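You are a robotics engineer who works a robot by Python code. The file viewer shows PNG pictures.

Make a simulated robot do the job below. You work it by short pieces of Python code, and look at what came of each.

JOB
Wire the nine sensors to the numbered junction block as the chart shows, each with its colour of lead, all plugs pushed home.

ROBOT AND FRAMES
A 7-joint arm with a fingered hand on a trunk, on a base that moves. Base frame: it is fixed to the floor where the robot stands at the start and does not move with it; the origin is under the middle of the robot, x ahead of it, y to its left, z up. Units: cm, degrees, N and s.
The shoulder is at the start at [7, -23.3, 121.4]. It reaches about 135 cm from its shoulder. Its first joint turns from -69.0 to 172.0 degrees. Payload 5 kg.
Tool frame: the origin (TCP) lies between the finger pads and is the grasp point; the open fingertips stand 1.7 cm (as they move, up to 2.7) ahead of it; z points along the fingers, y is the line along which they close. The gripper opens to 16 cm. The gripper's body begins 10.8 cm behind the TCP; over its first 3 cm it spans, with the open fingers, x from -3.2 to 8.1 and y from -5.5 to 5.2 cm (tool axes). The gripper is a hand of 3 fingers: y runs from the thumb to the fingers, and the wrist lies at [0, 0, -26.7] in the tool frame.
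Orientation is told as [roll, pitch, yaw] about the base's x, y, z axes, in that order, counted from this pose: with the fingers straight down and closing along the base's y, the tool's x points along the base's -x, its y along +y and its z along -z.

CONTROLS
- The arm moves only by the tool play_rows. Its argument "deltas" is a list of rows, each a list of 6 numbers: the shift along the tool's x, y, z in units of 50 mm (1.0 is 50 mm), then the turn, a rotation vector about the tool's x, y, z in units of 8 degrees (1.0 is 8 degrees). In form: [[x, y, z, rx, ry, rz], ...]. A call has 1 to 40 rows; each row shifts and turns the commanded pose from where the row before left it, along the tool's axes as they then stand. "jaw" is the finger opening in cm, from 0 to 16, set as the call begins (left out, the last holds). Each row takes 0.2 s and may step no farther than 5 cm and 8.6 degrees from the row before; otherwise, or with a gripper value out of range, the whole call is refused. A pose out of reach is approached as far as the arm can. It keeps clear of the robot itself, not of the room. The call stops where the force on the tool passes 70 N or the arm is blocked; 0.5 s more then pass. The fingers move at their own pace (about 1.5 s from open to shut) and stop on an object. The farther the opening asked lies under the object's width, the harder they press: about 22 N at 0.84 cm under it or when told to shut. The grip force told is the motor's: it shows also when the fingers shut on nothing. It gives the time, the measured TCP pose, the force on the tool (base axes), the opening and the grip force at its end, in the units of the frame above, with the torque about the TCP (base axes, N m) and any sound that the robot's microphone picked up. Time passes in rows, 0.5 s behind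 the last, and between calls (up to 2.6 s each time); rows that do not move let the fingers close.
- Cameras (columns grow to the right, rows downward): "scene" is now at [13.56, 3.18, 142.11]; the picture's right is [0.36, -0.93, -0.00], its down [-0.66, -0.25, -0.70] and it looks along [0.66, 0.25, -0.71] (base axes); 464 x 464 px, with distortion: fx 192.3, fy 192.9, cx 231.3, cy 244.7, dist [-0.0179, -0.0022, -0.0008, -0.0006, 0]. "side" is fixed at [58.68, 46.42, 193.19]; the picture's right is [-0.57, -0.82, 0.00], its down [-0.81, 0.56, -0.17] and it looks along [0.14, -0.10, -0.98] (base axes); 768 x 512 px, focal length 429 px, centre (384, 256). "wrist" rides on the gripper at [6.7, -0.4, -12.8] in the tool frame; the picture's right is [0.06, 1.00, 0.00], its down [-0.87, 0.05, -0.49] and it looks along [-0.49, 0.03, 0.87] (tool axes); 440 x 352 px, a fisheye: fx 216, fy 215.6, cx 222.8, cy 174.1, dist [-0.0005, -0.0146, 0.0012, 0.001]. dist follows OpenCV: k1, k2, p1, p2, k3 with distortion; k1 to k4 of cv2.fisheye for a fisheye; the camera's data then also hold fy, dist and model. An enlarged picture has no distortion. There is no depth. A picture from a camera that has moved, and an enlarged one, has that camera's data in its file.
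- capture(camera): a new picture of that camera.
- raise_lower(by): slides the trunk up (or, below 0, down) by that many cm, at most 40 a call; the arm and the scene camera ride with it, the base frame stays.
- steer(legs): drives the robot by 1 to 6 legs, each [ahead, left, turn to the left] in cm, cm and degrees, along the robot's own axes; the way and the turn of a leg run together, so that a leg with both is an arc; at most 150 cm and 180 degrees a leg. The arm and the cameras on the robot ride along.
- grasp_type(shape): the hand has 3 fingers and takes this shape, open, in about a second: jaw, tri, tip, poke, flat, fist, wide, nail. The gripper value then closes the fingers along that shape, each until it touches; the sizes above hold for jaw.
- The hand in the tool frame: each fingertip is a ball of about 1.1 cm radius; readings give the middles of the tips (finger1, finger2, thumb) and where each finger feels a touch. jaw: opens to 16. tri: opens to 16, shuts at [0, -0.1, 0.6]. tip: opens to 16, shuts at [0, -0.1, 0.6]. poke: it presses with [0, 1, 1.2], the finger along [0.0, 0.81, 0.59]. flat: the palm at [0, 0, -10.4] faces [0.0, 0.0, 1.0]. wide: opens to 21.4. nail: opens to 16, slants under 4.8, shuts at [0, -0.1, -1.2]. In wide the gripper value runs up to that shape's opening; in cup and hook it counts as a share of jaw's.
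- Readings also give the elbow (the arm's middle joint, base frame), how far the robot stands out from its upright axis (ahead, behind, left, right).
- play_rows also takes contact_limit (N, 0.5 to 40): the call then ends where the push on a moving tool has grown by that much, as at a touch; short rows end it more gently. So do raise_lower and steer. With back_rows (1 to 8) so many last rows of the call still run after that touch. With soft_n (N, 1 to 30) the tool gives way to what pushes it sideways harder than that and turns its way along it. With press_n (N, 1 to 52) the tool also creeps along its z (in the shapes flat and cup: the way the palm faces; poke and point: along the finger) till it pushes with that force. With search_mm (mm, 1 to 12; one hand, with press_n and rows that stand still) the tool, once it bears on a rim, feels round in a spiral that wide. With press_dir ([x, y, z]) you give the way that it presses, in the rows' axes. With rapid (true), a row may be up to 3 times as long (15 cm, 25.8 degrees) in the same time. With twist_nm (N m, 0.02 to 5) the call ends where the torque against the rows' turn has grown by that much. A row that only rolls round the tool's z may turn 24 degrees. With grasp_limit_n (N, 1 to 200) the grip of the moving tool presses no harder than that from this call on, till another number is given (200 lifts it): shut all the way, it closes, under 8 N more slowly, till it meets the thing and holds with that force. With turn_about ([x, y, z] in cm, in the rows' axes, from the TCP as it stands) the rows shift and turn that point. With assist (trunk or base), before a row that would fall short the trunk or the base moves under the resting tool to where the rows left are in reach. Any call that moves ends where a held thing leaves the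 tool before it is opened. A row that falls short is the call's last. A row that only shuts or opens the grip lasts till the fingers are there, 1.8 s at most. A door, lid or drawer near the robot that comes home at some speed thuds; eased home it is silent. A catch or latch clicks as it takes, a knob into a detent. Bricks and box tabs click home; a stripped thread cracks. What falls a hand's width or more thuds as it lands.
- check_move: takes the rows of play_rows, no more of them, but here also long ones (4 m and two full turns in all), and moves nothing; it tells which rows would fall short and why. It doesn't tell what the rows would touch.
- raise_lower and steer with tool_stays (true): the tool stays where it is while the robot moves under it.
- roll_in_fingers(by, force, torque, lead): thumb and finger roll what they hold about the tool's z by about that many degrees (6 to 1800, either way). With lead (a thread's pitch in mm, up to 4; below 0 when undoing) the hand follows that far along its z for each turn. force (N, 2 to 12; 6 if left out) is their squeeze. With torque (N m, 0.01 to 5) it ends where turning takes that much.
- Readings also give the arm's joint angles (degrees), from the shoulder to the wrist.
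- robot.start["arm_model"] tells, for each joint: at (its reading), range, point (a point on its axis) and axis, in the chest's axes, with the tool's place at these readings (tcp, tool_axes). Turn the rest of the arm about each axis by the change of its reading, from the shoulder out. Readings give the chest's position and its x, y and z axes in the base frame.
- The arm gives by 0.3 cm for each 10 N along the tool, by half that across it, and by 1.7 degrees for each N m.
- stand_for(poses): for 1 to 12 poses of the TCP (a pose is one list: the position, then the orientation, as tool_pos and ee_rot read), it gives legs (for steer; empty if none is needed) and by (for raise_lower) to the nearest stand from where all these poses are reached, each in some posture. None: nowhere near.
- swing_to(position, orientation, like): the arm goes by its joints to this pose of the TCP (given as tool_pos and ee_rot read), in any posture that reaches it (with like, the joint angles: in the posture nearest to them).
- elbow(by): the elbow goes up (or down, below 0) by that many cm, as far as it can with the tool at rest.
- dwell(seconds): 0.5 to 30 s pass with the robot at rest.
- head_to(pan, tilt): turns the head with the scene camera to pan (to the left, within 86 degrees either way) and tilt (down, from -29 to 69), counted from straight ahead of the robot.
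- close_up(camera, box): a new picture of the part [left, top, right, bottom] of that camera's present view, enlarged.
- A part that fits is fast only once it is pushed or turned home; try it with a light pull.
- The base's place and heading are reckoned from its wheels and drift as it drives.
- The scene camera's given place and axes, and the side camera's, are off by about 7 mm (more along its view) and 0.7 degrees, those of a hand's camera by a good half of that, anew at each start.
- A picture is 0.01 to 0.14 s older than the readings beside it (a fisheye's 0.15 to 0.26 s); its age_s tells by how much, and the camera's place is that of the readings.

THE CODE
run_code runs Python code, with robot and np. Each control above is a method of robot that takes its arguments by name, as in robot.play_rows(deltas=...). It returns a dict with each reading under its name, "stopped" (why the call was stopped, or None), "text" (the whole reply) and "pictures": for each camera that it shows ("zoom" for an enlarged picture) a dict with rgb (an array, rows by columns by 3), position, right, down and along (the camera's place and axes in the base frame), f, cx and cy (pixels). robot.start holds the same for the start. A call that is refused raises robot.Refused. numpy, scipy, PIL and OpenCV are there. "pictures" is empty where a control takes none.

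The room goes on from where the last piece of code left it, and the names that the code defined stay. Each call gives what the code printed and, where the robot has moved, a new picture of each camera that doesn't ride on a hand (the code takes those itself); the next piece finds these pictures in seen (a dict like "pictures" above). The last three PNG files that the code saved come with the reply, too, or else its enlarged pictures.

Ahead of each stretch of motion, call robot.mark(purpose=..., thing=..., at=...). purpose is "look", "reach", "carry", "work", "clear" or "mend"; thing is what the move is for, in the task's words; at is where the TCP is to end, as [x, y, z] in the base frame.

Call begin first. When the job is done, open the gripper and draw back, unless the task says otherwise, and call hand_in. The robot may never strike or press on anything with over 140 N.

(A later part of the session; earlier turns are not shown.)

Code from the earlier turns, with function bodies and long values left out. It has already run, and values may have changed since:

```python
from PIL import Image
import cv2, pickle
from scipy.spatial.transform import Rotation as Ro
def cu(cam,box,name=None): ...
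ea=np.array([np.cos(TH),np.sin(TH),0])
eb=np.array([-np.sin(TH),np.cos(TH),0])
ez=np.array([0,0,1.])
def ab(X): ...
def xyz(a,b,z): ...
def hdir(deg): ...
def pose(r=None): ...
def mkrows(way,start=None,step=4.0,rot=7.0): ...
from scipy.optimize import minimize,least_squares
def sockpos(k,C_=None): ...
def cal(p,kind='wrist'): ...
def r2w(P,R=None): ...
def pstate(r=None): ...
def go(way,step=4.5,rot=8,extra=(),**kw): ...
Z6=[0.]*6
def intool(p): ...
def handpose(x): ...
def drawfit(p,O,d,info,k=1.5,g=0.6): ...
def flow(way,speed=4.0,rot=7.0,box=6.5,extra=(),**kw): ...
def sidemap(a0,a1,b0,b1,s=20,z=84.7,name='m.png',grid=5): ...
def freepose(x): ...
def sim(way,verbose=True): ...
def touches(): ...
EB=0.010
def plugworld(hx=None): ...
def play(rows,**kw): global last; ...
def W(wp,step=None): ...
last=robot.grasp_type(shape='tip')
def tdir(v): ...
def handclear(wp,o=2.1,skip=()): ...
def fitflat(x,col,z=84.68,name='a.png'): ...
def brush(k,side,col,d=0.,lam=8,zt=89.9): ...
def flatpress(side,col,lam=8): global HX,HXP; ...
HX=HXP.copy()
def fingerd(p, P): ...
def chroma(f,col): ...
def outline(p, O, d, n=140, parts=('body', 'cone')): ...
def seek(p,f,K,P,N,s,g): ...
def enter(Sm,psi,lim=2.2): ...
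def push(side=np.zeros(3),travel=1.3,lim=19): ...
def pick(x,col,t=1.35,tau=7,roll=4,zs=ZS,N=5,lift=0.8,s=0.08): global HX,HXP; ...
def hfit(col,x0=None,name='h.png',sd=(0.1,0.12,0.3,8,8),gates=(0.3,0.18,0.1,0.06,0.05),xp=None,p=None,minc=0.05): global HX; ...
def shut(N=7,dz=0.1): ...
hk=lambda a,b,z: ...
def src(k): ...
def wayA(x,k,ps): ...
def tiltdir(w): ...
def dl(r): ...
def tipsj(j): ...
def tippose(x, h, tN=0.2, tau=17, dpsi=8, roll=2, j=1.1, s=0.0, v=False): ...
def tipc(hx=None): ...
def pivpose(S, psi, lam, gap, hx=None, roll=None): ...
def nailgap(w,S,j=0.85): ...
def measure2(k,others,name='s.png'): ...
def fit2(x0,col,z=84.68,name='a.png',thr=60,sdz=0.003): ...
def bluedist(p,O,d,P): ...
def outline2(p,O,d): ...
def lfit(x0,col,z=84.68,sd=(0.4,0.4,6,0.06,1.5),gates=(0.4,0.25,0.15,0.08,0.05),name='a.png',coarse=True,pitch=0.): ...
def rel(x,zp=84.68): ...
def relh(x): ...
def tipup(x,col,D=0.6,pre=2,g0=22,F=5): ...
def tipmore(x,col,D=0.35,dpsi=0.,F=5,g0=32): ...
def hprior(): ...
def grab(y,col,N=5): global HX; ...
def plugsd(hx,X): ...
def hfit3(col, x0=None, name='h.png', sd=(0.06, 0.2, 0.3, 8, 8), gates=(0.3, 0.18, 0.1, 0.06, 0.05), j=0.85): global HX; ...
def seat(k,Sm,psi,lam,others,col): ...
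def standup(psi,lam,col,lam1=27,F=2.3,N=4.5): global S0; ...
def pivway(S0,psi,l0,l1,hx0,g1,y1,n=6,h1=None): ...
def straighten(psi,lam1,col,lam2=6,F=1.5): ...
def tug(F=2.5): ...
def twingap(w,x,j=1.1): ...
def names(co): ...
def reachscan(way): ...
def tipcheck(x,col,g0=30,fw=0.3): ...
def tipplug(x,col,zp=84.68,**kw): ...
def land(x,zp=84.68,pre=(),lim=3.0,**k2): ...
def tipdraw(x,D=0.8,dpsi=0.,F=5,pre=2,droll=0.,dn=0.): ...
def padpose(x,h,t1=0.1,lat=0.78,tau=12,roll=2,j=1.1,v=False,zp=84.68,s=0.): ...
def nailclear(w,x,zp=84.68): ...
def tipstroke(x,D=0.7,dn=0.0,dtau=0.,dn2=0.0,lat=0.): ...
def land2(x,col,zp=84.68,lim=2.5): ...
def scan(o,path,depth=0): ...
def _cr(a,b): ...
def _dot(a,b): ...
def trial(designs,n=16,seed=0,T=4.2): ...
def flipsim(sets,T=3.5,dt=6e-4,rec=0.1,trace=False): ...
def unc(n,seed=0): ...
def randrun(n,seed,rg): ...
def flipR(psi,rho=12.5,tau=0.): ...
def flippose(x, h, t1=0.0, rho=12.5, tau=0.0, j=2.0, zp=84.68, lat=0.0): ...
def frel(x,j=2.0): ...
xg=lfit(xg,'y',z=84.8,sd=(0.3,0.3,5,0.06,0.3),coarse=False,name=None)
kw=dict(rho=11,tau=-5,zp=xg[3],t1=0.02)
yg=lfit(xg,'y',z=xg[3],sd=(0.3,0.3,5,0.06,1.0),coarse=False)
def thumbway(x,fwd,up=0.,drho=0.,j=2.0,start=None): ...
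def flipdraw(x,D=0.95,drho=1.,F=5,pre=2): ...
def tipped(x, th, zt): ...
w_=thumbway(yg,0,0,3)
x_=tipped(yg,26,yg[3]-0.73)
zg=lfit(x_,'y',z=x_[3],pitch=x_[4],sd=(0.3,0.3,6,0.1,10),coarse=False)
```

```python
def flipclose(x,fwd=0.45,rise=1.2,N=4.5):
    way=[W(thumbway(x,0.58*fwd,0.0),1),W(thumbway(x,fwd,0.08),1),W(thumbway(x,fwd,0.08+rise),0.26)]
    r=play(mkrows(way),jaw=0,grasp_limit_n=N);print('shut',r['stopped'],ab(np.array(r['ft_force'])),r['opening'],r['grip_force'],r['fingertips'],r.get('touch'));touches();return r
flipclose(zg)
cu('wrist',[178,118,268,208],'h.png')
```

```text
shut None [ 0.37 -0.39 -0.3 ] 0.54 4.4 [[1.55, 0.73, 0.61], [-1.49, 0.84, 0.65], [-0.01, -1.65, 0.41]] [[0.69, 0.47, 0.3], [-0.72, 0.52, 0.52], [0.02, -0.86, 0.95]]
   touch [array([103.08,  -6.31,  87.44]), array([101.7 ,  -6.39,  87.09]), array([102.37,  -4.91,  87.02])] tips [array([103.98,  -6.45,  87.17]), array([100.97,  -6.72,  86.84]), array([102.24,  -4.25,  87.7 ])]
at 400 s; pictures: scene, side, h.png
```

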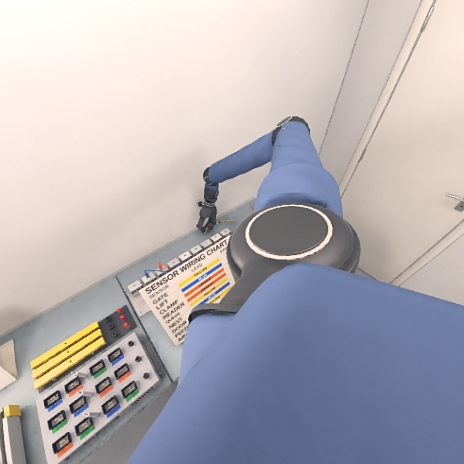

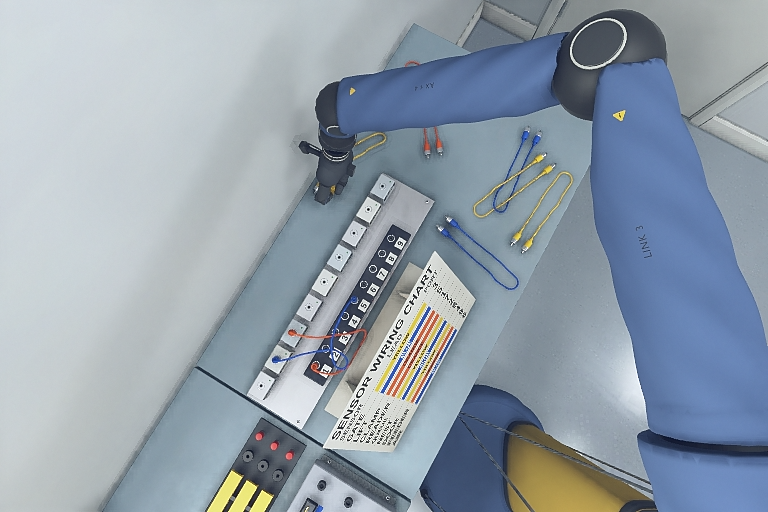

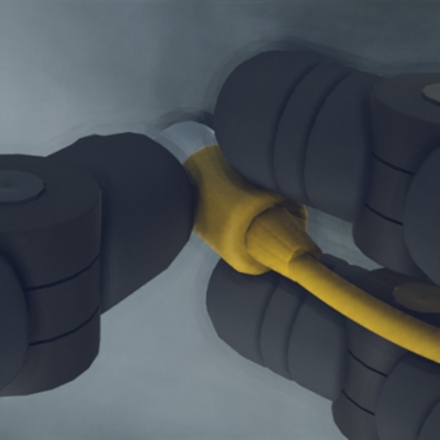

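```python
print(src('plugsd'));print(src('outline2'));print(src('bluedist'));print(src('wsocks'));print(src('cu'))
handpose_old=handpose
def handpose(x):
    # x: place of the axis at z=0.6 (x, y), face distance from there, lean of the nose to the thumb, lean to +x
    b,a=np.radians(x[3:5]);pd=np.array([np.sin(a),-np.sin(b)*np.cos(a),np.cos(b)*np.cos(a)]);return np.array([x[0],x[1],0.6])+pd*x[2],-pd
def gfit(col,x0=None,name='h.png',sd=(0.15,0.2,0.5,10,5),gates=(0.3,0.18,0.1,0.06,0.05),multi=True):
    global HX
    p=intool(cu('wrist',[183,123,268,208]));xp=np.array(HX if x0 is None else x0,float);sd=np.array(sd,float)
    f=cv2.GaussianBlur(p['rgb'].astype(np.float32),(0,0),0.7);K=cv2.GaussianBlur(chroma(f,col),(0,0),1.0);T=np.array(last['fingertips']);tc=last.get('touch') or [None]*3;rr=[0.92,0.92,1.03]
    def pads(y):
        c=[]
        for i in range(3):
            g=plugsd(y,T[i])-rr[i];c+=[g/0.09,plugsd(y,np.array(tc[i]))/0.08] if tc[i] is not None else [min(g,0)/0.09]
        return np.array(c)
    x1=least_squares(lambda y:np.r_[pads(y),(y-xp)/sd],xp,x_scale=sd).x;out=[]
    for dx in ([0,0],[0.3,0],[-0.3,0],[0,7],[0,-7]) if multi else ([0,0],):
        x=x1+[0,0,dx[0],dx[1],0]
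        for g in gates:
            O,d=handpose(x);P0,N,s=outline2(p,O,d);P,con,outk=seek(p,f,K,P0,N,s,g);use=(con>0.05)&(fingerd(p,P)>0.03)&(fingerd(p,P0)>0.0)&(np.linalg.norm(P-P0,axis=1)<(g+0.02)*s)
            if use.sum()<10: break
            def raw(y): return bluedist(p,*handpose(y),P[use])/s-EB-y[5]
            def res(y):
                e=raw(y)/0.05;return np.r_[e/(1+(e/(g/0.06))**2)**0.3,(y[:5]-xp)/sd,y[5]/0.008,pads(y[:5])]
            r_=least_squares(res,np.r_[x,0],x_scale=np.r_[sd,0.01]);x=r_.x[:5]
        else: e=raw(r_.x);out.append((np.exp(-(e/0.025)**2).sum(),x,P[use],np.sqrt((e**2).mean()),np.sqrt(np.diag(np.linalg.pinv(r_.jac.T@r_.jac)))[:5]))
    q,x,Pu,rms,s_=max(out,key=lambda t:t[0]);HX=x;O,d=handpose(x)
    print('gfit',x,'pin end',tipc(),'n',len(Pu),'q %.0f rms %.3f'%(q,rms),'sd',s_,'t of pads',(T-O)@d,'gaps',np.array([plugsd(x,T[i])-rr[i] for i in range(3)]))
    if name: Image.fromarray(drawfit(p,O,d,dict(P=Pu,eq=np.ones(len(Pu),bool)),k=1.8,g=0.55)).save(name)
    return x
gfit('y',x0=[0,0.1,2.0,30,0])
Image.fromarray(robot.capture(camera='wrist')['pictures']['wrist']['rgb']).resize((880,704)).save('w.png')
```

```text
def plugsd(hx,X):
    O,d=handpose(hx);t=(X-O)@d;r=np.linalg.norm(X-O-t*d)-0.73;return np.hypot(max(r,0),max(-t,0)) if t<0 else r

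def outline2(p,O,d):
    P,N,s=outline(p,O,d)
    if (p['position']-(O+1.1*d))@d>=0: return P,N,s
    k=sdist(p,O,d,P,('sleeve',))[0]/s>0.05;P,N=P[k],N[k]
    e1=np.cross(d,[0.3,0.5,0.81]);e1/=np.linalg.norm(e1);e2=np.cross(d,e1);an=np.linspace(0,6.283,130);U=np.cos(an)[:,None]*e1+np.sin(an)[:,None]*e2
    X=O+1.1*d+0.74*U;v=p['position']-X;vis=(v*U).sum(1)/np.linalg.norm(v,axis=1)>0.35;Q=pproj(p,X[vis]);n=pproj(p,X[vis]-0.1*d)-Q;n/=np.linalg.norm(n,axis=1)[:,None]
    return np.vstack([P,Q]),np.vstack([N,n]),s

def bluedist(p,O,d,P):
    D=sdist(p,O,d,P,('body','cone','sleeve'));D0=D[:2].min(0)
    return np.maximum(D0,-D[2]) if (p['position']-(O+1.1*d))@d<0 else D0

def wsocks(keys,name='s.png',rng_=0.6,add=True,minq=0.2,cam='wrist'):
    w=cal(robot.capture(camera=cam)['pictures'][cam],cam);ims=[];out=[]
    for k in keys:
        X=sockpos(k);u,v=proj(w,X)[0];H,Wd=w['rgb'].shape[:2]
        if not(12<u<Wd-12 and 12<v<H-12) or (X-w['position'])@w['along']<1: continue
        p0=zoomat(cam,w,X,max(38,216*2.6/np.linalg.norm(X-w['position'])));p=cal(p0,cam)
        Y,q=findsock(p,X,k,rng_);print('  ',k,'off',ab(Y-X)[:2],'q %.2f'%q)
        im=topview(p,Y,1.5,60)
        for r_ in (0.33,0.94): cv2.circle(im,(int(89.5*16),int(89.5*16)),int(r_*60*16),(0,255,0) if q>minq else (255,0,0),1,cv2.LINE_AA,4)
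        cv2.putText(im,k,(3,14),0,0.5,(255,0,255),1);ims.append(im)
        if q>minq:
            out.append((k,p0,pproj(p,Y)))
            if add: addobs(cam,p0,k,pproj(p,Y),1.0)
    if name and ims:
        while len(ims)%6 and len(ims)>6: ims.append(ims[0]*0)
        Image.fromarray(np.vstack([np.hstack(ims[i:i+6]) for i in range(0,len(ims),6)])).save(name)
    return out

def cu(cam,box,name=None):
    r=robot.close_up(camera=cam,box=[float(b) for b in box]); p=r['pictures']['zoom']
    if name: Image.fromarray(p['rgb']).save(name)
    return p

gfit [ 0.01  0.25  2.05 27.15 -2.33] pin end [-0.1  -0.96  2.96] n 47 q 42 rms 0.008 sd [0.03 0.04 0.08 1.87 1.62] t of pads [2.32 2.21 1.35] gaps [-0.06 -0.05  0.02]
at 400 s; pictures: h.png, w.png
```

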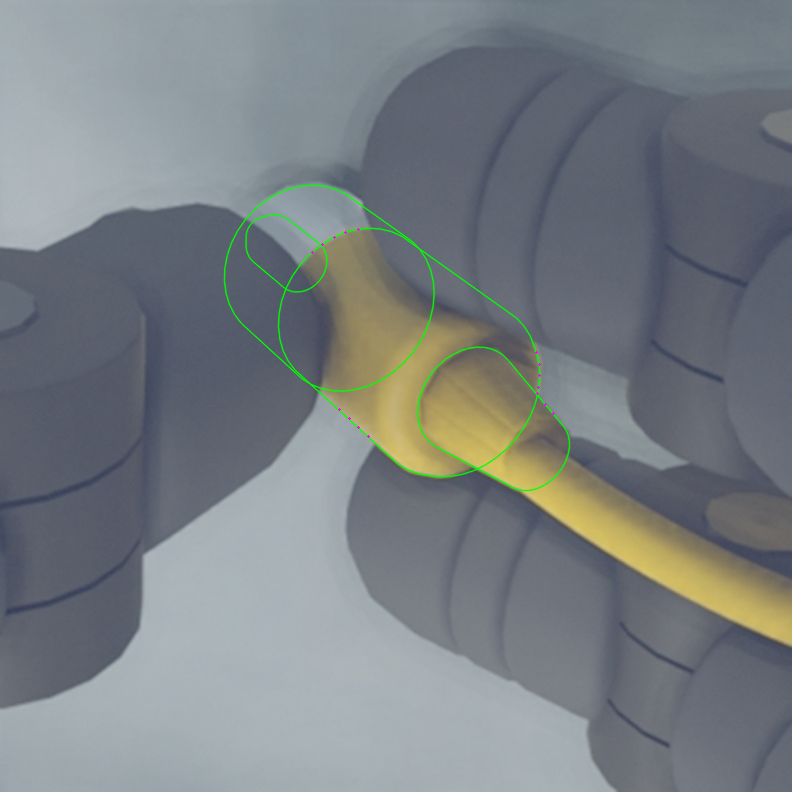

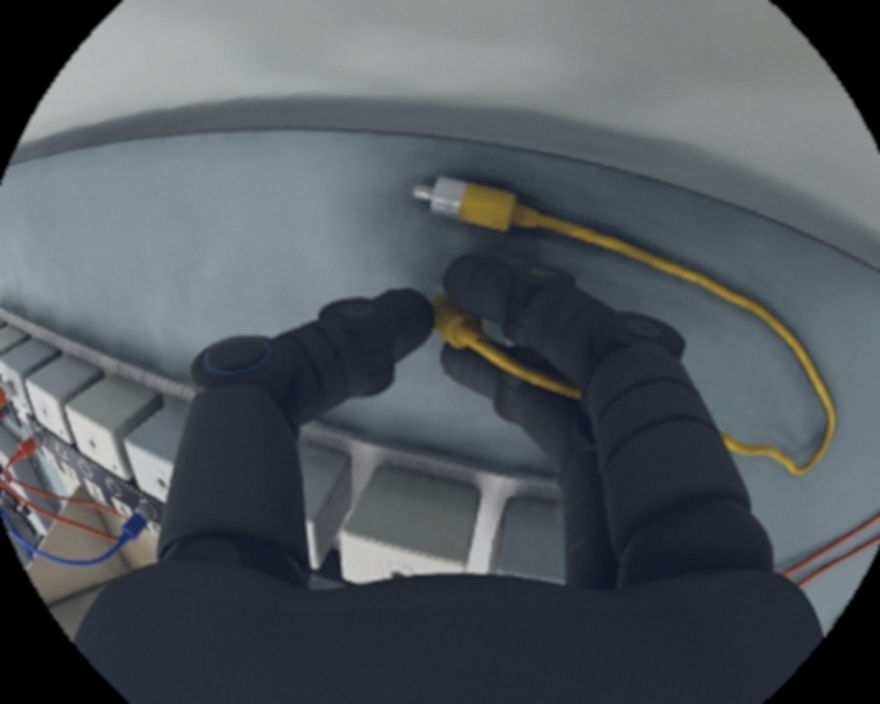

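```python
def gpose(S,psi,rho,gap,hx=None):
    # thumb toward psi, finger side down by rho, plug in the upright plane of psi; pin tip `gap` over S
    hx=HX if hx is None else hx;O,d=handpose(hx);R=flipR(psi,rho,0);v=R@d;a=np.arctan2(v@hdir(psi+90),v[2]);R=Ro.from_rotvec(a*hdir(psi)).as_matrix()@R
    return S+(gap+0.3)*ez-R@tipc(hx),R
def hstate():
    P,R=r2w(*pose());y=-R[:,1];return 'pin tip %s psi %.1f rho %.1f tau %.1f lean %s'%(ab(P+R@tipc())-[0,0,0.3],np.degrees(np.arctan2(y@eb,y@ea)),np.degrees(np.arcsin(y[2])),-np.degrees(np.arcsin(R[2,0])),np.degrees(ab(plugworld()[1])[:2]))
print(hstate());Sg=sockpos('GATE');print(ab(Sg))
for psi in (95,110,125,140):
    way=[gpose(xyz(99,3,84),93,10,1.6),gpose(xyz(97.5,15,84),95,10,1.8),gpose(xyz(97.5,32,84),100,8,2.5),gpose(xyz(97.5,42,84),psi,0,6.8),gpose(Sg,psi,-12,1.2),gpose(Sg,psi,-12,-0.5),gpose(Sg,psi,0,-0.9,[0,0.25,2.1,0,0])]
    print(psi,np.round(sim(way,verbose=psi==125),1),[handclear(w_,0.5) for w_ in way[-2:]],handclear(way[-1],1.6))
print([handclear(w_,0.5) for w_ in way[:4]])
```

```text
pin tip [102.4   -4.41  84.77] psi 94.3 rho 11.6 tau -5.1 lean [  0.37 -35.87]
[91.13 43.29 90.02]
95 [ 3.7 13.6  6.3  0. ] ['sens 1.0 block 7.9 wall 12.6 table 7.6 plug 1.9 LIFT', 'sens 1.1 block 7.9 wall 11.9 table 7.2 plug 1.1 LIFT'] sens 1.1 block 7.7 wall 11.9 table 7.2 plug 0.9 LIFT
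110 [ 5.8 12.6  6.3  0. ] ['sens 1.0 block 8.1 wall 13.7 table 7.6 plug 1.4 LIFT', 'sens 1.1 block 8.1 wall 12.4 table 7.2 plug 0.8 LIFT'] sens 1.1 block 7.9 wall 12.4 table 7.2 plug 0.6 LIFT
    [99.  2. 89.] [  77.   83. -110.   89.  -49.    6. -150.] m 18 chart 20.8 wall 6.3
    [98. 14. 89.] [  77.   78. -109.   96.  -50.   -0. -141.] m 25 chart 19.6 wall 8.2
    [98. 31. 90.] [  79.   64. -108.   98.  -55.   -6. -131.] m 29 chart 19.7 wall 7.7
    [98. 41. 94.] [  85.   52. -109.   97.  -65.   -8. -143.] m 19 chart 20.1 wall 7.3
    [91. 43. 95.] [  86.   46. -112.  106.  -75.  -19. -126.] m 9 chart 11.9 wall 11.8
    [91. 43. 93.] [  85.   46. -112.  105.  -74.  -20. -127.] m 10 chart 11.7 wall 16.3
    [91. 43. 93.] [  83.   51. -109.  103.  -67.  -10. -136.] m 14 chart 12.8 wall 12.7
125 [ 8.6 11.7  6.3  0. ] ['sens 1.0 block 8.4 wall 15.1 table 7.6 plug 1.6 LIFT', 'sens 1.1 block 8.2 wall 13.4 table 7.2 plug 1.4 LIFT'] sens 1.1 block 8.2 wall 13.4 table 7.2 plug 1.3 LIFT
140 [12.1 10.9  6.3  0. ] ['sens 1.0 block 8.8 wall 14.5 table 7.6 plug 2.4 LIFT', 'sens 1.1 block 8.5 wall 13.9 table 7.2 plug 2.4 LIFT'] sens 1.1 block 8.6 wall 13.7 table 7.2 plug 2.3 LIFT
['sens 3.2 block 12.1 wall 4.5 table 2.8 plug 16.3 P5', 'sens 1.9 block 10.8 wall 5.8 table 3.0 plug 10.3 CLAMP', 'sens 2.3 block 11.1 wall 5.7 table 3.8 plug 3.8 LIFT', 'sens 4.2 block 14.1 wall 6.8 table 8.5 plug 6.1 LIFT']
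at 400 s; pictures: none, as the robot has not moved
```

```python
way=[gpose(xyz(100.5,-1.5,84),94,11,1.8),gpose(xyz(98.2,6,84),95,10,2.0),gpose(xyz(97.7,15,84),96,10,2.0),gpose(xyz(97.7,28,84),98,8,2.3)]
print([handclear(w_,0.5) for w_ in way])
robot.mark(purpose='carry',thing='yellow lead to GATE',at=[float(v) for v in W(gpose(Sg,140,-12,1.0))[0]])
r=flow([W(w_) for w_ in way],speed=2.6,rot=5,box=4)
gfit('y',multi=False)
Image.fromarray(robot.capture(camera='wrist')['pictures']['wrist']['rgb']).resize((880,704)).save('w.png')
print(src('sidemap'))
```

```text
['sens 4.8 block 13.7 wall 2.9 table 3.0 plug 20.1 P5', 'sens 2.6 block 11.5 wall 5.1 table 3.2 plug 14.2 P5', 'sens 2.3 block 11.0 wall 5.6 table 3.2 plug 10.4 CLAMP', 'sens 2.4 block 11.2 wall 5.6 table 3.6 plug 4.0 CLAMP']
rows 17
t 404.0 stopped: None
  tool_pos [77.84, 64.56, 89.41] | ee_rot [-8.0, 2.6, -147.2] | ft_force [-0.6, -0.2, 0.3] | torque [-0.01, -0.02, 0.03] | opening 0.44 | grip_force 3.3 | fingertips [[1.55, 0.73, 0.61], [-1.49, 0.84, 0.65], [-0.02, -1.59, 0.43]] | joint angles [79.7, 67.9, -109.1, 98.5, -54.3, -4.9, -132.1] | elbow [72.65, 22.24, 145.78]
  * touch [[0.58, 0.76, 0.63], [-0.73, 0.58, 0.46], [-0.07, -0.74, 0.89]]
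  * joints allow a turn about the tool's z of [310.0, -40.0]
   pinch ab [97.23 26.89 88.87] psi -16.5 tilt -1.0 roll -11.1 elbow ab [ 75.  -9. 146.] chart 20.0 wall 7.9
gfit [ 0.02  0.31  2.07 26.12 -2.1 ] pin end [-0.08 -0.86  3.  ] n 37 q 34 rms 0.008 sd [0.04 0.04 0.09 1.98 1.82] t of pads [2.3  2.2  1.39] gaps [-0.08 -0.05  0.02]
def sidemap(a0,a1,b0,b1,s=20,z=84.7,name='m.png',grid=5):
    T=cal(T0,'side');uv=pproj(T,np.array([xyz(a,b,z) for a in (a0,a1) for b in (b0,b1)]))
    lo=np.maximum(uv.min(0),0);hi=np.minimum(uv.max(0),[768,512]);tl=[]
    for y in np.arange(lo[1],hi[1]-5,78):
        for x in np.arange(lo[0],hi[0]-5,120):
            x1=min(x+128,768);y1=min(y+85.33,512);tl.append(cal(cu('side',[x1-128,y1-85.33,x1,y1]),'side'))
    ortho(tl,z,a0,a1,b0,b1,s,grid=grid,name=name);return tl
at 406 s; pictures: scene, side, h.png, w.png
```

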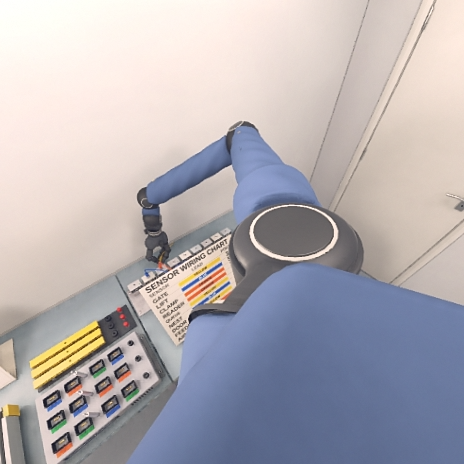

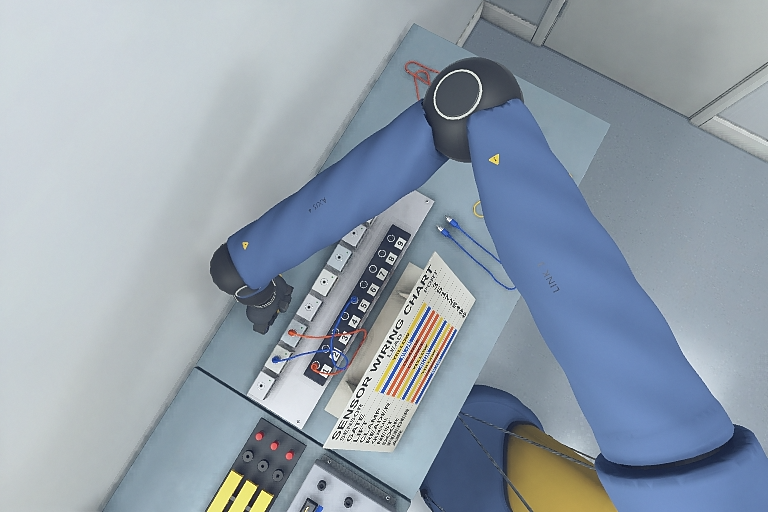

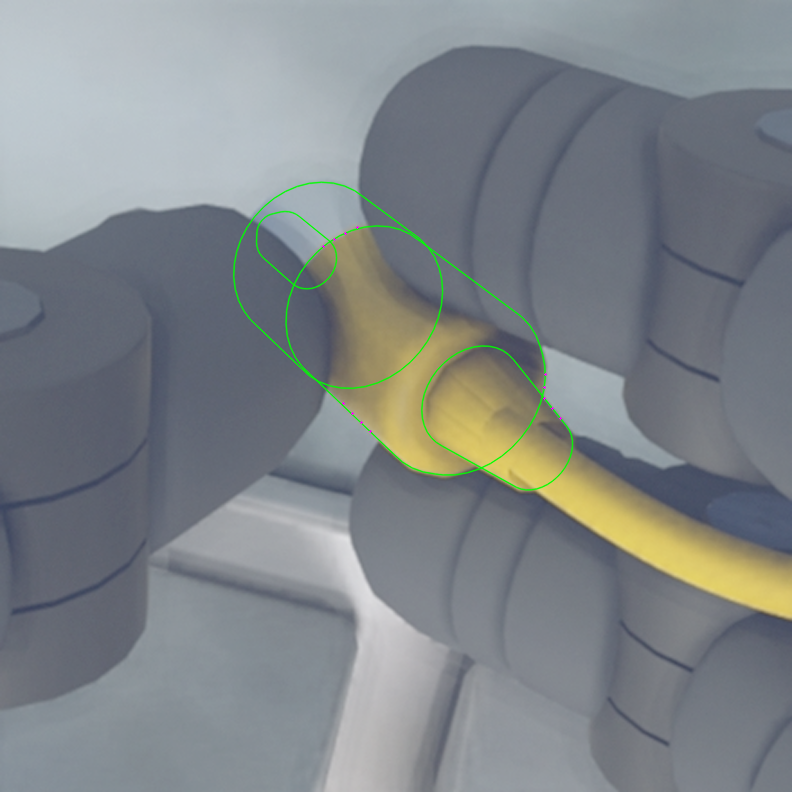

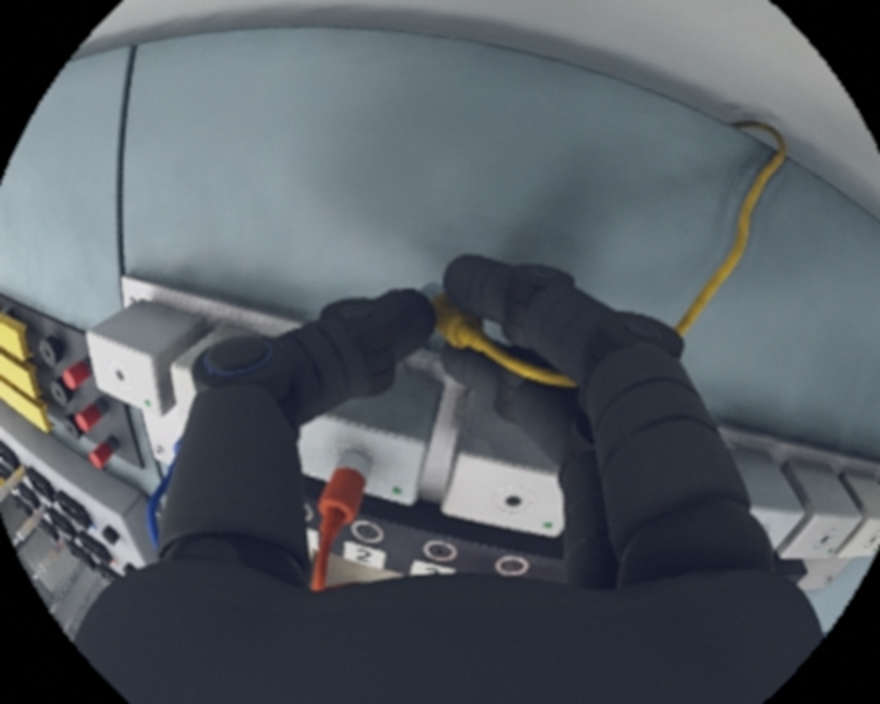

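```python
w=cal(robot.capture(camera='wrist')['pictures']['wrist'])
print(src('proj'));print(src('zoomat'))
p=cal(cu('wrist',[320,30,430,140],'a.png'))
def onz(p,uv,z):
    v=p['along']+p['right']*(uv[0]-p['cx'])/p['f']+p['down']*(uv[1]-p['cy'])/p['f'];return p['position']+v*(z-p['position'][2])/v[2]
K=chroma(p['rgb'].astype(np.float32),'y');ys,xs=np.nonzero(K>0.6*K.max());print(p['rgb'].shape)
for y0 in range(ys.min(),ys.max(),25):
    m=(ys>=y0)&(ys<y0+3)
    if m.any(): print(y0,xs[m].min(),xs[m].max(),ab(onz(p,(xs[m].max(),y0),84.3)))
sidemap(92,113,-15,35,s=18,name='m.png');
```

```text
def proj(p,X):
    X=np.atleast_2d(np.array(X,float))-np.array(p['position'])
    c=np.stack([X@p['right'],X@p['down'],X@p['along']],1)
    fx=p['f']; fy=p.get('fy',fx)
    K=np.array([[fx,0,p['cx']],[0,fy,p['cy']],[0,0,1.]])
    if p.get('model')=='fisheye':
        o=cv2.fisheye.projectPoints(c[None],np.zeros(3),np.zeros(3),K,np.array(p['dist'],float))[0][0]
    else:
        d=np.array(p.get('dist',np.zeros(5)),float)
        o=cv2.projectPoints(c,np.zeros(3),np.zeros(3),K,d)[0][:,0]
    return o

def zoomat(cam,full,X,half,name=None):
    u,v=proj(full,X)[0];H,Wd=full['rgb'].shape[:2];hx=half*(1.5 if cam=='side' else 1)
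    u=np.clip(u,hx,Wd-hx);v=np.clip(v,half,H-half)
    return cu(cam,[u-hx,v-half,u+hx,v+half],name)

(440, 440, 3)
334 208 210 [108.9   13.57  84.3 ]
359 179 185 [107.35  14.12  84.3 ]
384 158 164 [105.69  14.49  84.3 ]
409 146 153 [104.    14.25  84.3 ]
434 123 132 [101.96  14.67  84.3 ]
at 409 s; pictures: a.png, m.png
```

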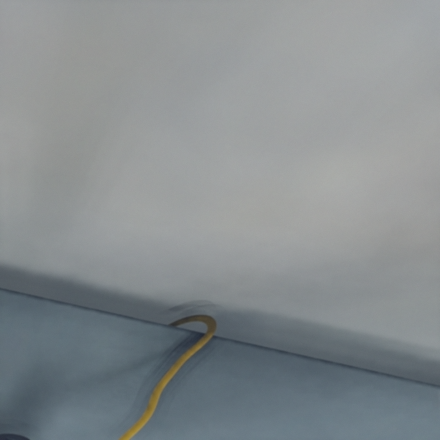

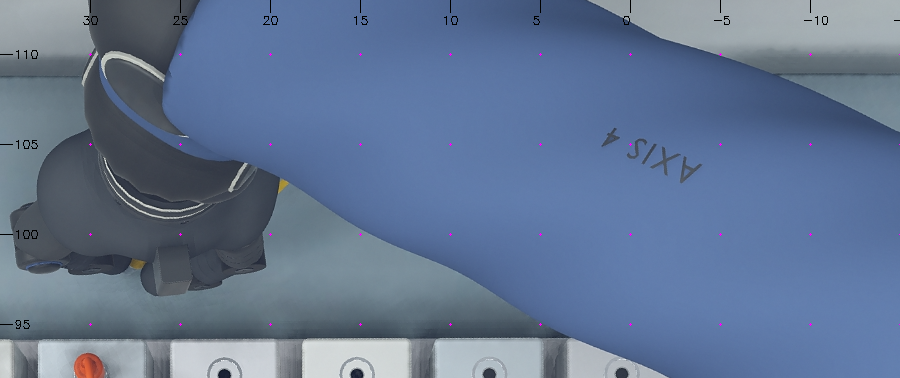

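```python
def fp(c,psi,rho=0.,tau=0.):
    R=flipR(psi,rho,tau);return xyz(*c)-R@np.array([0,0.2,0.6]),R
for psi,tau in ((100,-15),(100,-25),(120,-20),(120,-30),(140,-20)):
    way=[fp((98.5,28,96),(98+psi)/2,8,tau/3),fp((98.5,29,106),psi,8,tau*0.8),fp((97,30,114),psi,8,tau),fp((95,32,120),psi,8,tau),fp((94,34,124),psi,8,tau)]
    print(psi,tau,np.round(sim(way,verbose=(psi,tau)==(120,-20)),1),handclear(way[0],0.5))
```

```text
100 -15 [ 2.9 19.9  8.   0. ] sens 6.0 block 14.2 wall 5.5 table 10.8 plug 5.4 CLAMP
100 -25 [ 6.6 18.4  8.8  0. ] sens 6.0 block 14.2 wall 6.3 table 10.7 plug 5.4 CLAMP
    [98. 28. 97.] [  85.   70. -108.  103.  -58.   -5. -141.] m 26 chart 20.1 wall 8.1
    [ 98.  29. 107.] [  92.   76. -105.  112.  -60.   -6. -151.] m 21 chart 19.9 wall 9.1
    [ 97.  30. 115.] [  97.   79. -101.  118.  -64.   -6. -147.] m 20 chart 20.6 wall 11.1
    [ 95.  32. 121.] [ 101.   78.  -98.  122.  -71.   -4. -141.] m 13 chart 22.6 wall 13.2
    [ 94.  34. 125.] [ 104.   76.  -96.  123.  -75.   -2. -137.] m 9 chart 25.1 wall 14.7
120 -20 [ 9.4 19.9  8.1  0. ] sens 6.1 block 14.4 wall 5.9 table 10.8 plug 5.4 CLAMP
120 -30 [15.4 18.5  8.8  0. ] sens 6.1 block 14.4 wall 6.7 table 10.7 plug 5.3 CLAMP
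140 -20 [-0.2 20.3  7.7  0. ] sens 6.3 block 14.6 wall 6.0 table 10.8 plug 5.1 CLAMP
at 409 s; pictures: none, as the robot has not moved
```

```python
way=[fp((98.3,27.5,96),108,8,-7),fp((98.5,28,104),118,8,-16),fp((98.3,28.5,111),120,8,-21)]
robot.mark(purpose='mend',thing='yellow lead, hanging plug back onto the table',at=[float(v) for v in W(way[-1])[0]])
r=flow([W(w_) for w_ in way],speed=2.0,rot=4,box=4,grasp_limit_n=6)
gfit('y',multi=False)
Image.fromarray(robot.capture(camera='wrist')['pictures']['wrist']['rgb']).resize((1100,880)).save('w.png')
```

```text
rows 16
t 412.8 stopped: None
  tool_pos [77.19, 66.04, 111.59] | ee_rot [-8.1, 21.0, -125.1] | ft_force [0.2, -0.9, -0.5] | torque [-0.01, 0.03, 0.02] | opening 0.53 | grip_force 4.6 | fingertips [[1.55, 0.73, 0.61], [-1.49, 0.84, 0.65], [-0.02, -1.59, 0.43]] | joint angles [94.0, 81.1, -101.8, 116.7, -60.5, -7.4, -150.8] | elbow [68.97, 10.79, 151.02]
  * touch [[0.67, 0.71, 0.61], [-0.68, 0.54, 0.55], [-0.08, -0.75, 0.89]]
  * joints allow a turn about the tool's z of [320.0, -20.0]
   pinch ab [ 97.47  28.33 110.85] psi 10.1 tilt 17.4 roll -18.2 elbow ab [ 67. -18. 151.] chart 20.7 wall 11.4
gfit [  0.06   0.29   2.39  18.21 -11.76] pin end [-0.55 -0.62  3.38] n 30 q 16 rms 0.025 sd [0.03 0.02 0.09 2.77 1.71] t of pads [2.82 2.2  1.96] gaps [-0.16 -0.02  0.08]
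at 415 s; pictures: scene, side, h.png, w.png
```

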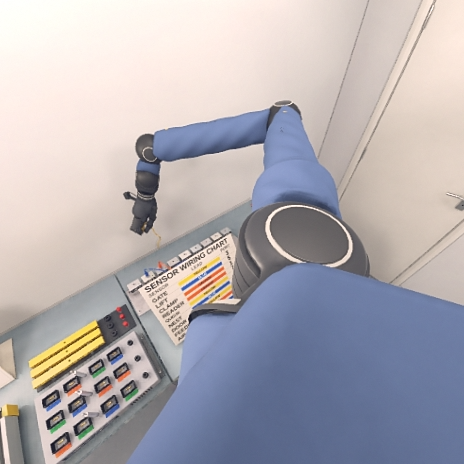

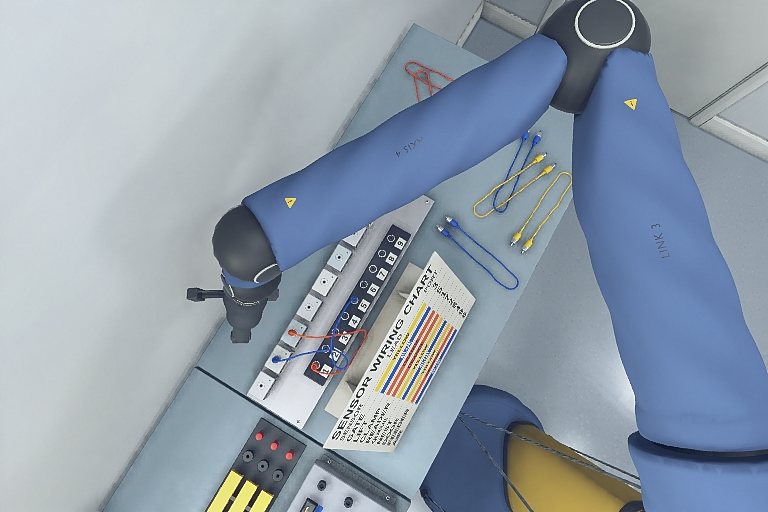

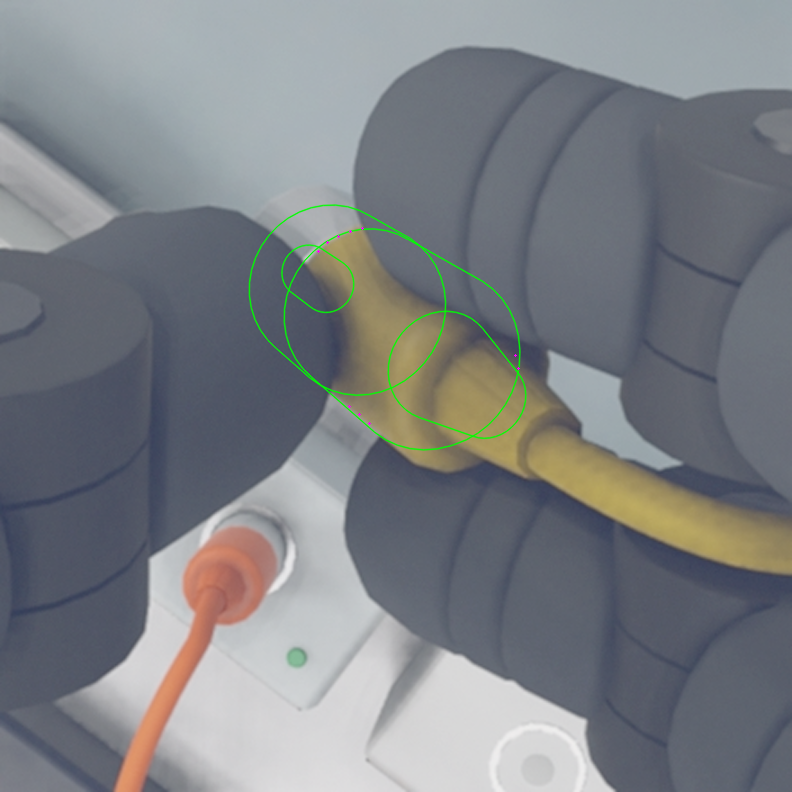

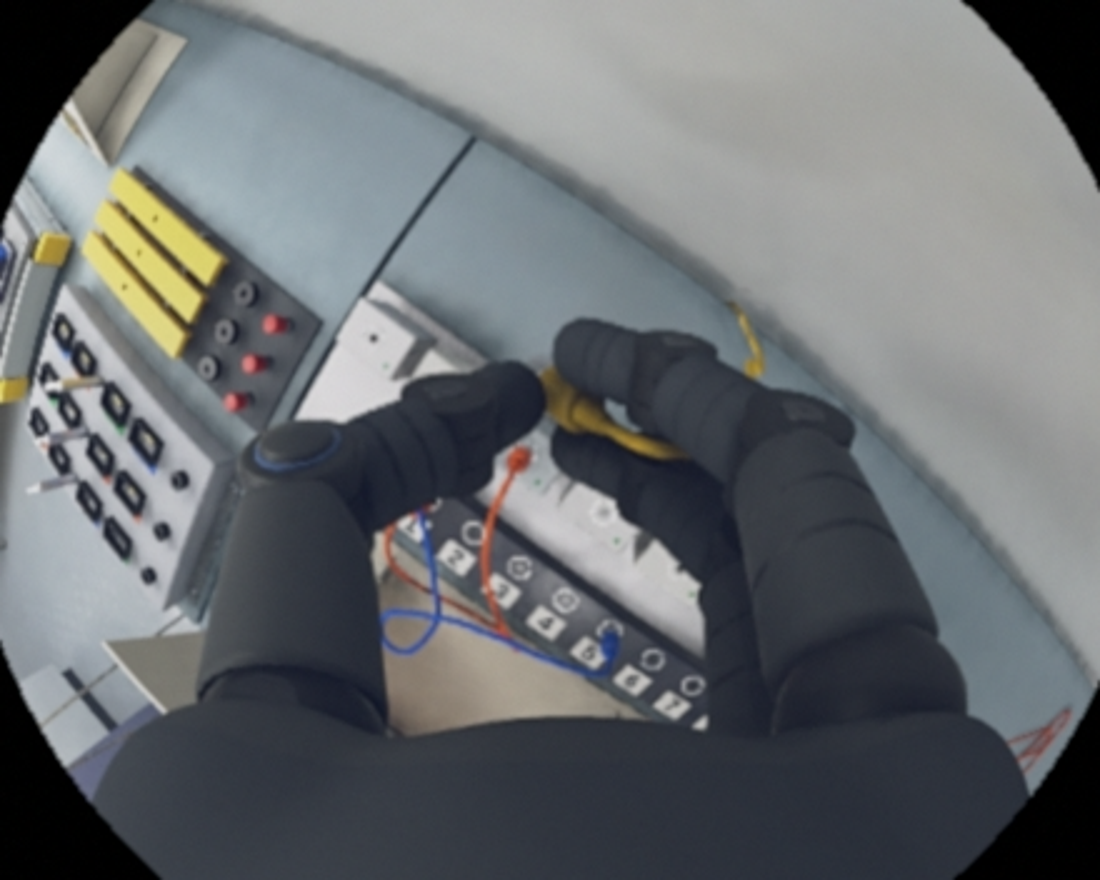

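```python
HX=np.array([0.02,0.28,2.06,26.5,-2.2])
p=cal(cu('wrist',[268,95,328,155],'a.png'))
cu('scene',[135,205,185,255],'b.png');
```

```text
at 417 s; pictures: a.png, b.png
```

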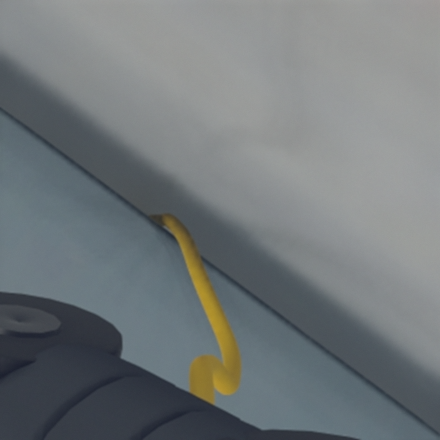

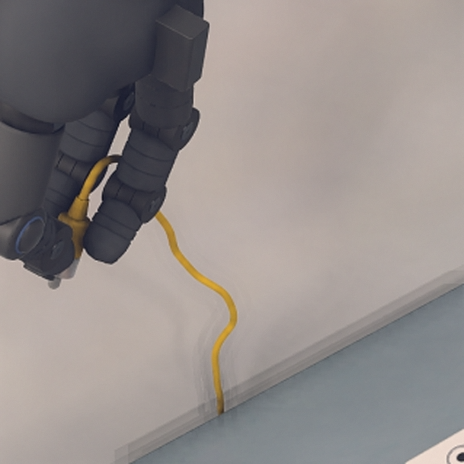

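```python
r=go([W(fp((97.3,29.5,119),120,8,-21),1.0)],contact_limit=2.8)
p=cal(cu('wrist',[248,85,338,175],'a.png'))
cu('scene',[130,195,190,255],'b.png');cu('wrist',[183,123,268,208],'h.png');
```

```text
t 420.7 stopped: None
  tool_pos [75.97, 66.54, 119.43] | ee_rot [-8.2, 21.1, -125.1] | ft_force [-1.2, 0.6, -0.4] | torque [-0.04, 0.03, 0.0] | opening 0.38 | grip_force 5.1 | fingertips [[1.48, 0.63, 0.55], [-1.49, 0.84, 0.65], [0.0, -1.5, 0.39]] | joint angles [98.2, 81.1, -96.0, 119.5, -69.4, -3.8, -146.1] | elbow [69.01, 10.92, 152.64]
  * touch [[0.75, 0.61, 0.51], [-0.67, 0.59, 0.51], [-0.07, -0.63, 0.73]]
  * joints allow a turn about the tool's z of [320.0, -20.0]
   pinch ab [ 96.57  29.3  118.69] psi 10.2 tilt 17.5 roll -18.3 elbow ab [ 67. -18. 153.] chart 24.5 wall 12.5
at 421 s; pictures: scene, side, a.png, b.png, h.png
```

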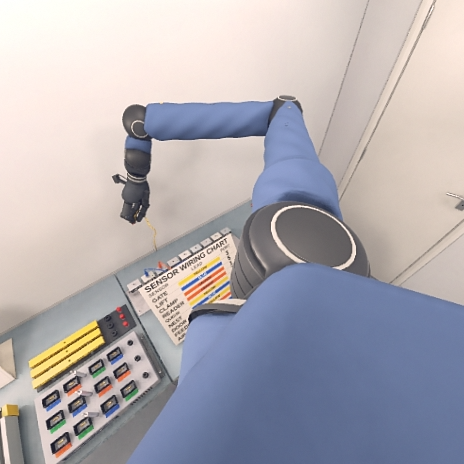

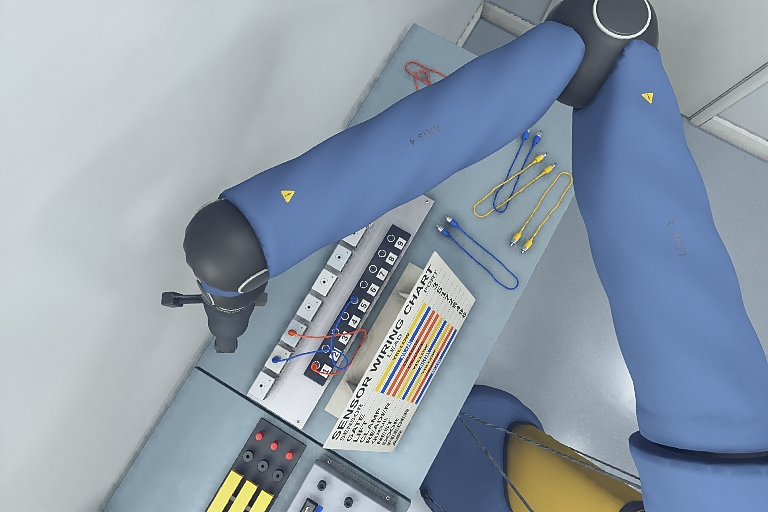

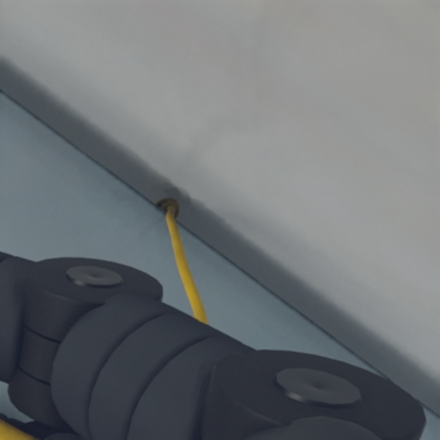

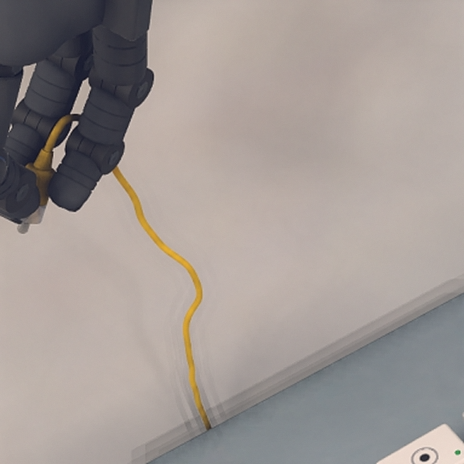

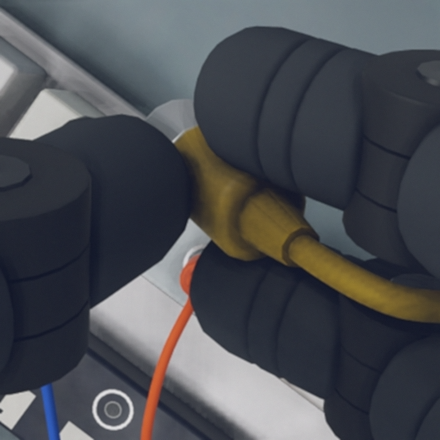

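```python
print(np.round(sim([fp((96.5,31,125),120,8,-25),fp((95.5,32,127),120,8,-27)]),1))
r=go([W(fp((96.5,31,125),120,8,-25),1.0)],rot=2,contact_limit=2.8,grasp_limit_n=4)
p=cal(cu('wrist',[228,75,338,185],'a.png'))
cu('scene',[122,190,197,265],'b.png');cu('wrist',[183,123,268,208],'h.png');
```

```text
[ 96.  31. 126.] [ 102.   81.  -93.  123.  -72.   -3. -143.] m 12 chart 26.1 wall 12.8
    [ 95.  32. 128.] [ 103.   81.  -92.  125.  -73.   -4. -141.] m 11 chart 28.5 wall 14.9
[11.5 26.1 12.8  0. ]
t 424.9 stopped: None
  tool_pos [74.3, 67.62, 125.47] | ee_rot [-7.8, 25.1, -125.1] | ft_force [0.5, 0.2, -0.8] | torque [-0.01, 0.0, -0.01] | opening 0.25 | grip_force 4.5 | fingertips [[1.5, 0.6, 0.61], [-1.5, 0.69, 0.59], [0.0, -1.5, 0.39]] | joint angles [101.0, 81.3, -91.6, 123.1, -72.6, -3.4, -142.3] | elbow [68.81, 10.18, 153.01]
  * touch [[0.7, 0.57, 0.51], [-0.71, 0.59, 0.55], [-0.1, -0.6, 0.87]]
  * joints allow a turn about the tool's z of [310.0, -20.0]
   pinch ab [ 95.56  31.   124.7 ] psi 11.3 tilt 21.9 roll -19.3 elbow ab [ 67. -19. 153.] chart 27.8 wall 14.0
at 425 s; pictures: scene, side, a.png, b.png, h.png
```

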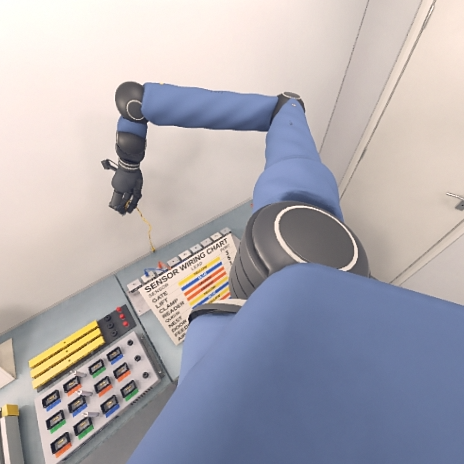

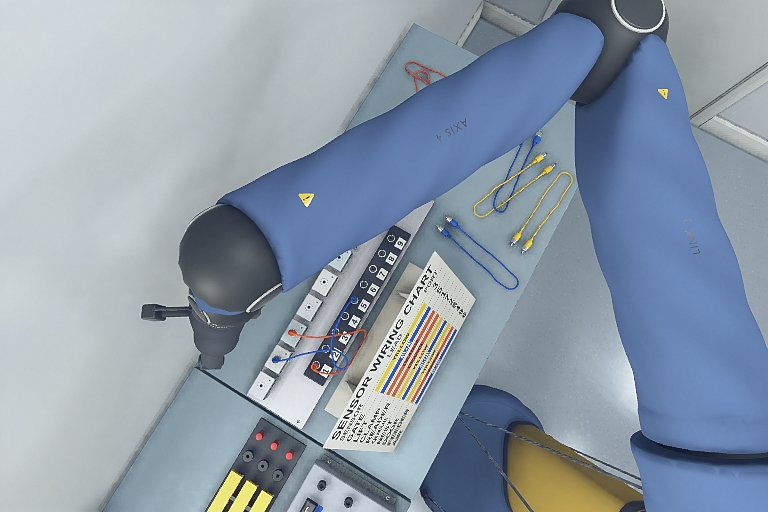

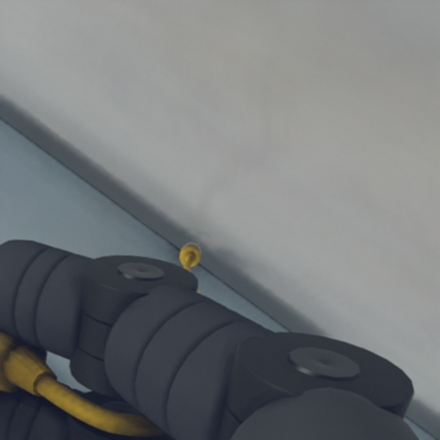

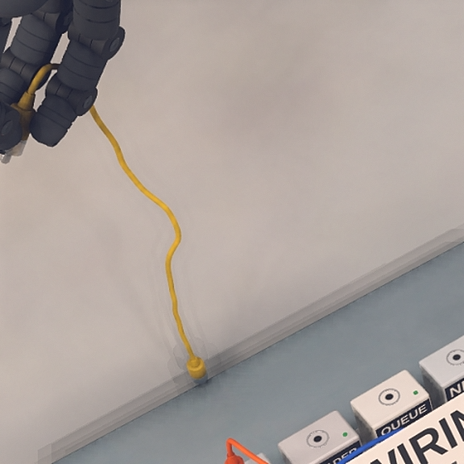

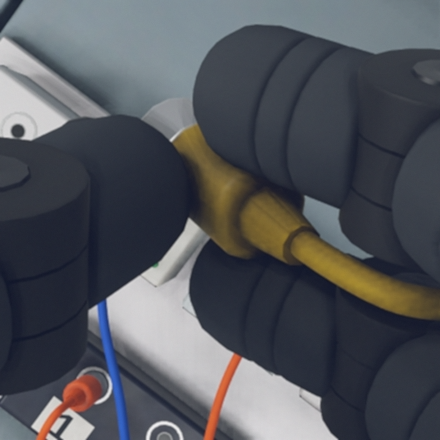

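```python
way=[fp((95.8,30,126.8),120,8,-27),fp((92.5,27,127.3),120,8,-28)]
print(np.round(sim(way),1))
r=flow([W(way[0],0.6),W(way[1],0.8)],rot=2,box=3,extra=[Z6]*2)
p=cal(cu('wrist',[228,75,338,185],'a.png'))
cu('scene',[122,195,202,275],'b.png');cu('wrist',[183,123,268,208],'h.png');
```

```text
[ 95.  30. 127.] [ 102.   83.  -91.  124.  -73.   -3. -143.] m 11 chart 28.5 wall 14.6
    [ 92.  27. 128.] [ 103.   89.  -90.  129.  -73.   -3. -143.] m 11 chart 26.9 wall 18.1
[10.9 26.9 14.6  0. ]
rows 15
t 431.2 stopped: None
  tool_pos [72.63, 62.17, 128.07] | ee_rot [-8.1, 28.0, -125.2] | ft_force [0.1, 0.4, -0.8] | torque [0.01, 0.02, 0.01] | opening 0.29 | grip_force 3.8 | fingertips [[1.5, 0.6, 0.61], [-1.5, 0.69, 0.59], [0.0, -1.5, 0.39]] | joint angles [101.8, 88.8, -88.3, 129.2, -73.3, -2.5, -143.4] | elbow [65.31, 3.83, 151.87]
  * mean force [-0.54, 0.13, -0.52]
  * touch [[0.67, 0.57, 0.5], [-0.76, 0.6, 0.65], [-0.13, -0.57, 0.83]]
  * joints allow a turn about the tool's z of [310.0, -20.0]
   pinch ab [ 91.79  26.79 127.28] psi 12.3 tilt 25.0 roll -20.4 elbow ab [ 61. -23. 152.] chart 27.3 wall 18.2
at 432 s; pictures: scene, side, a.png, b.png, h.png
```

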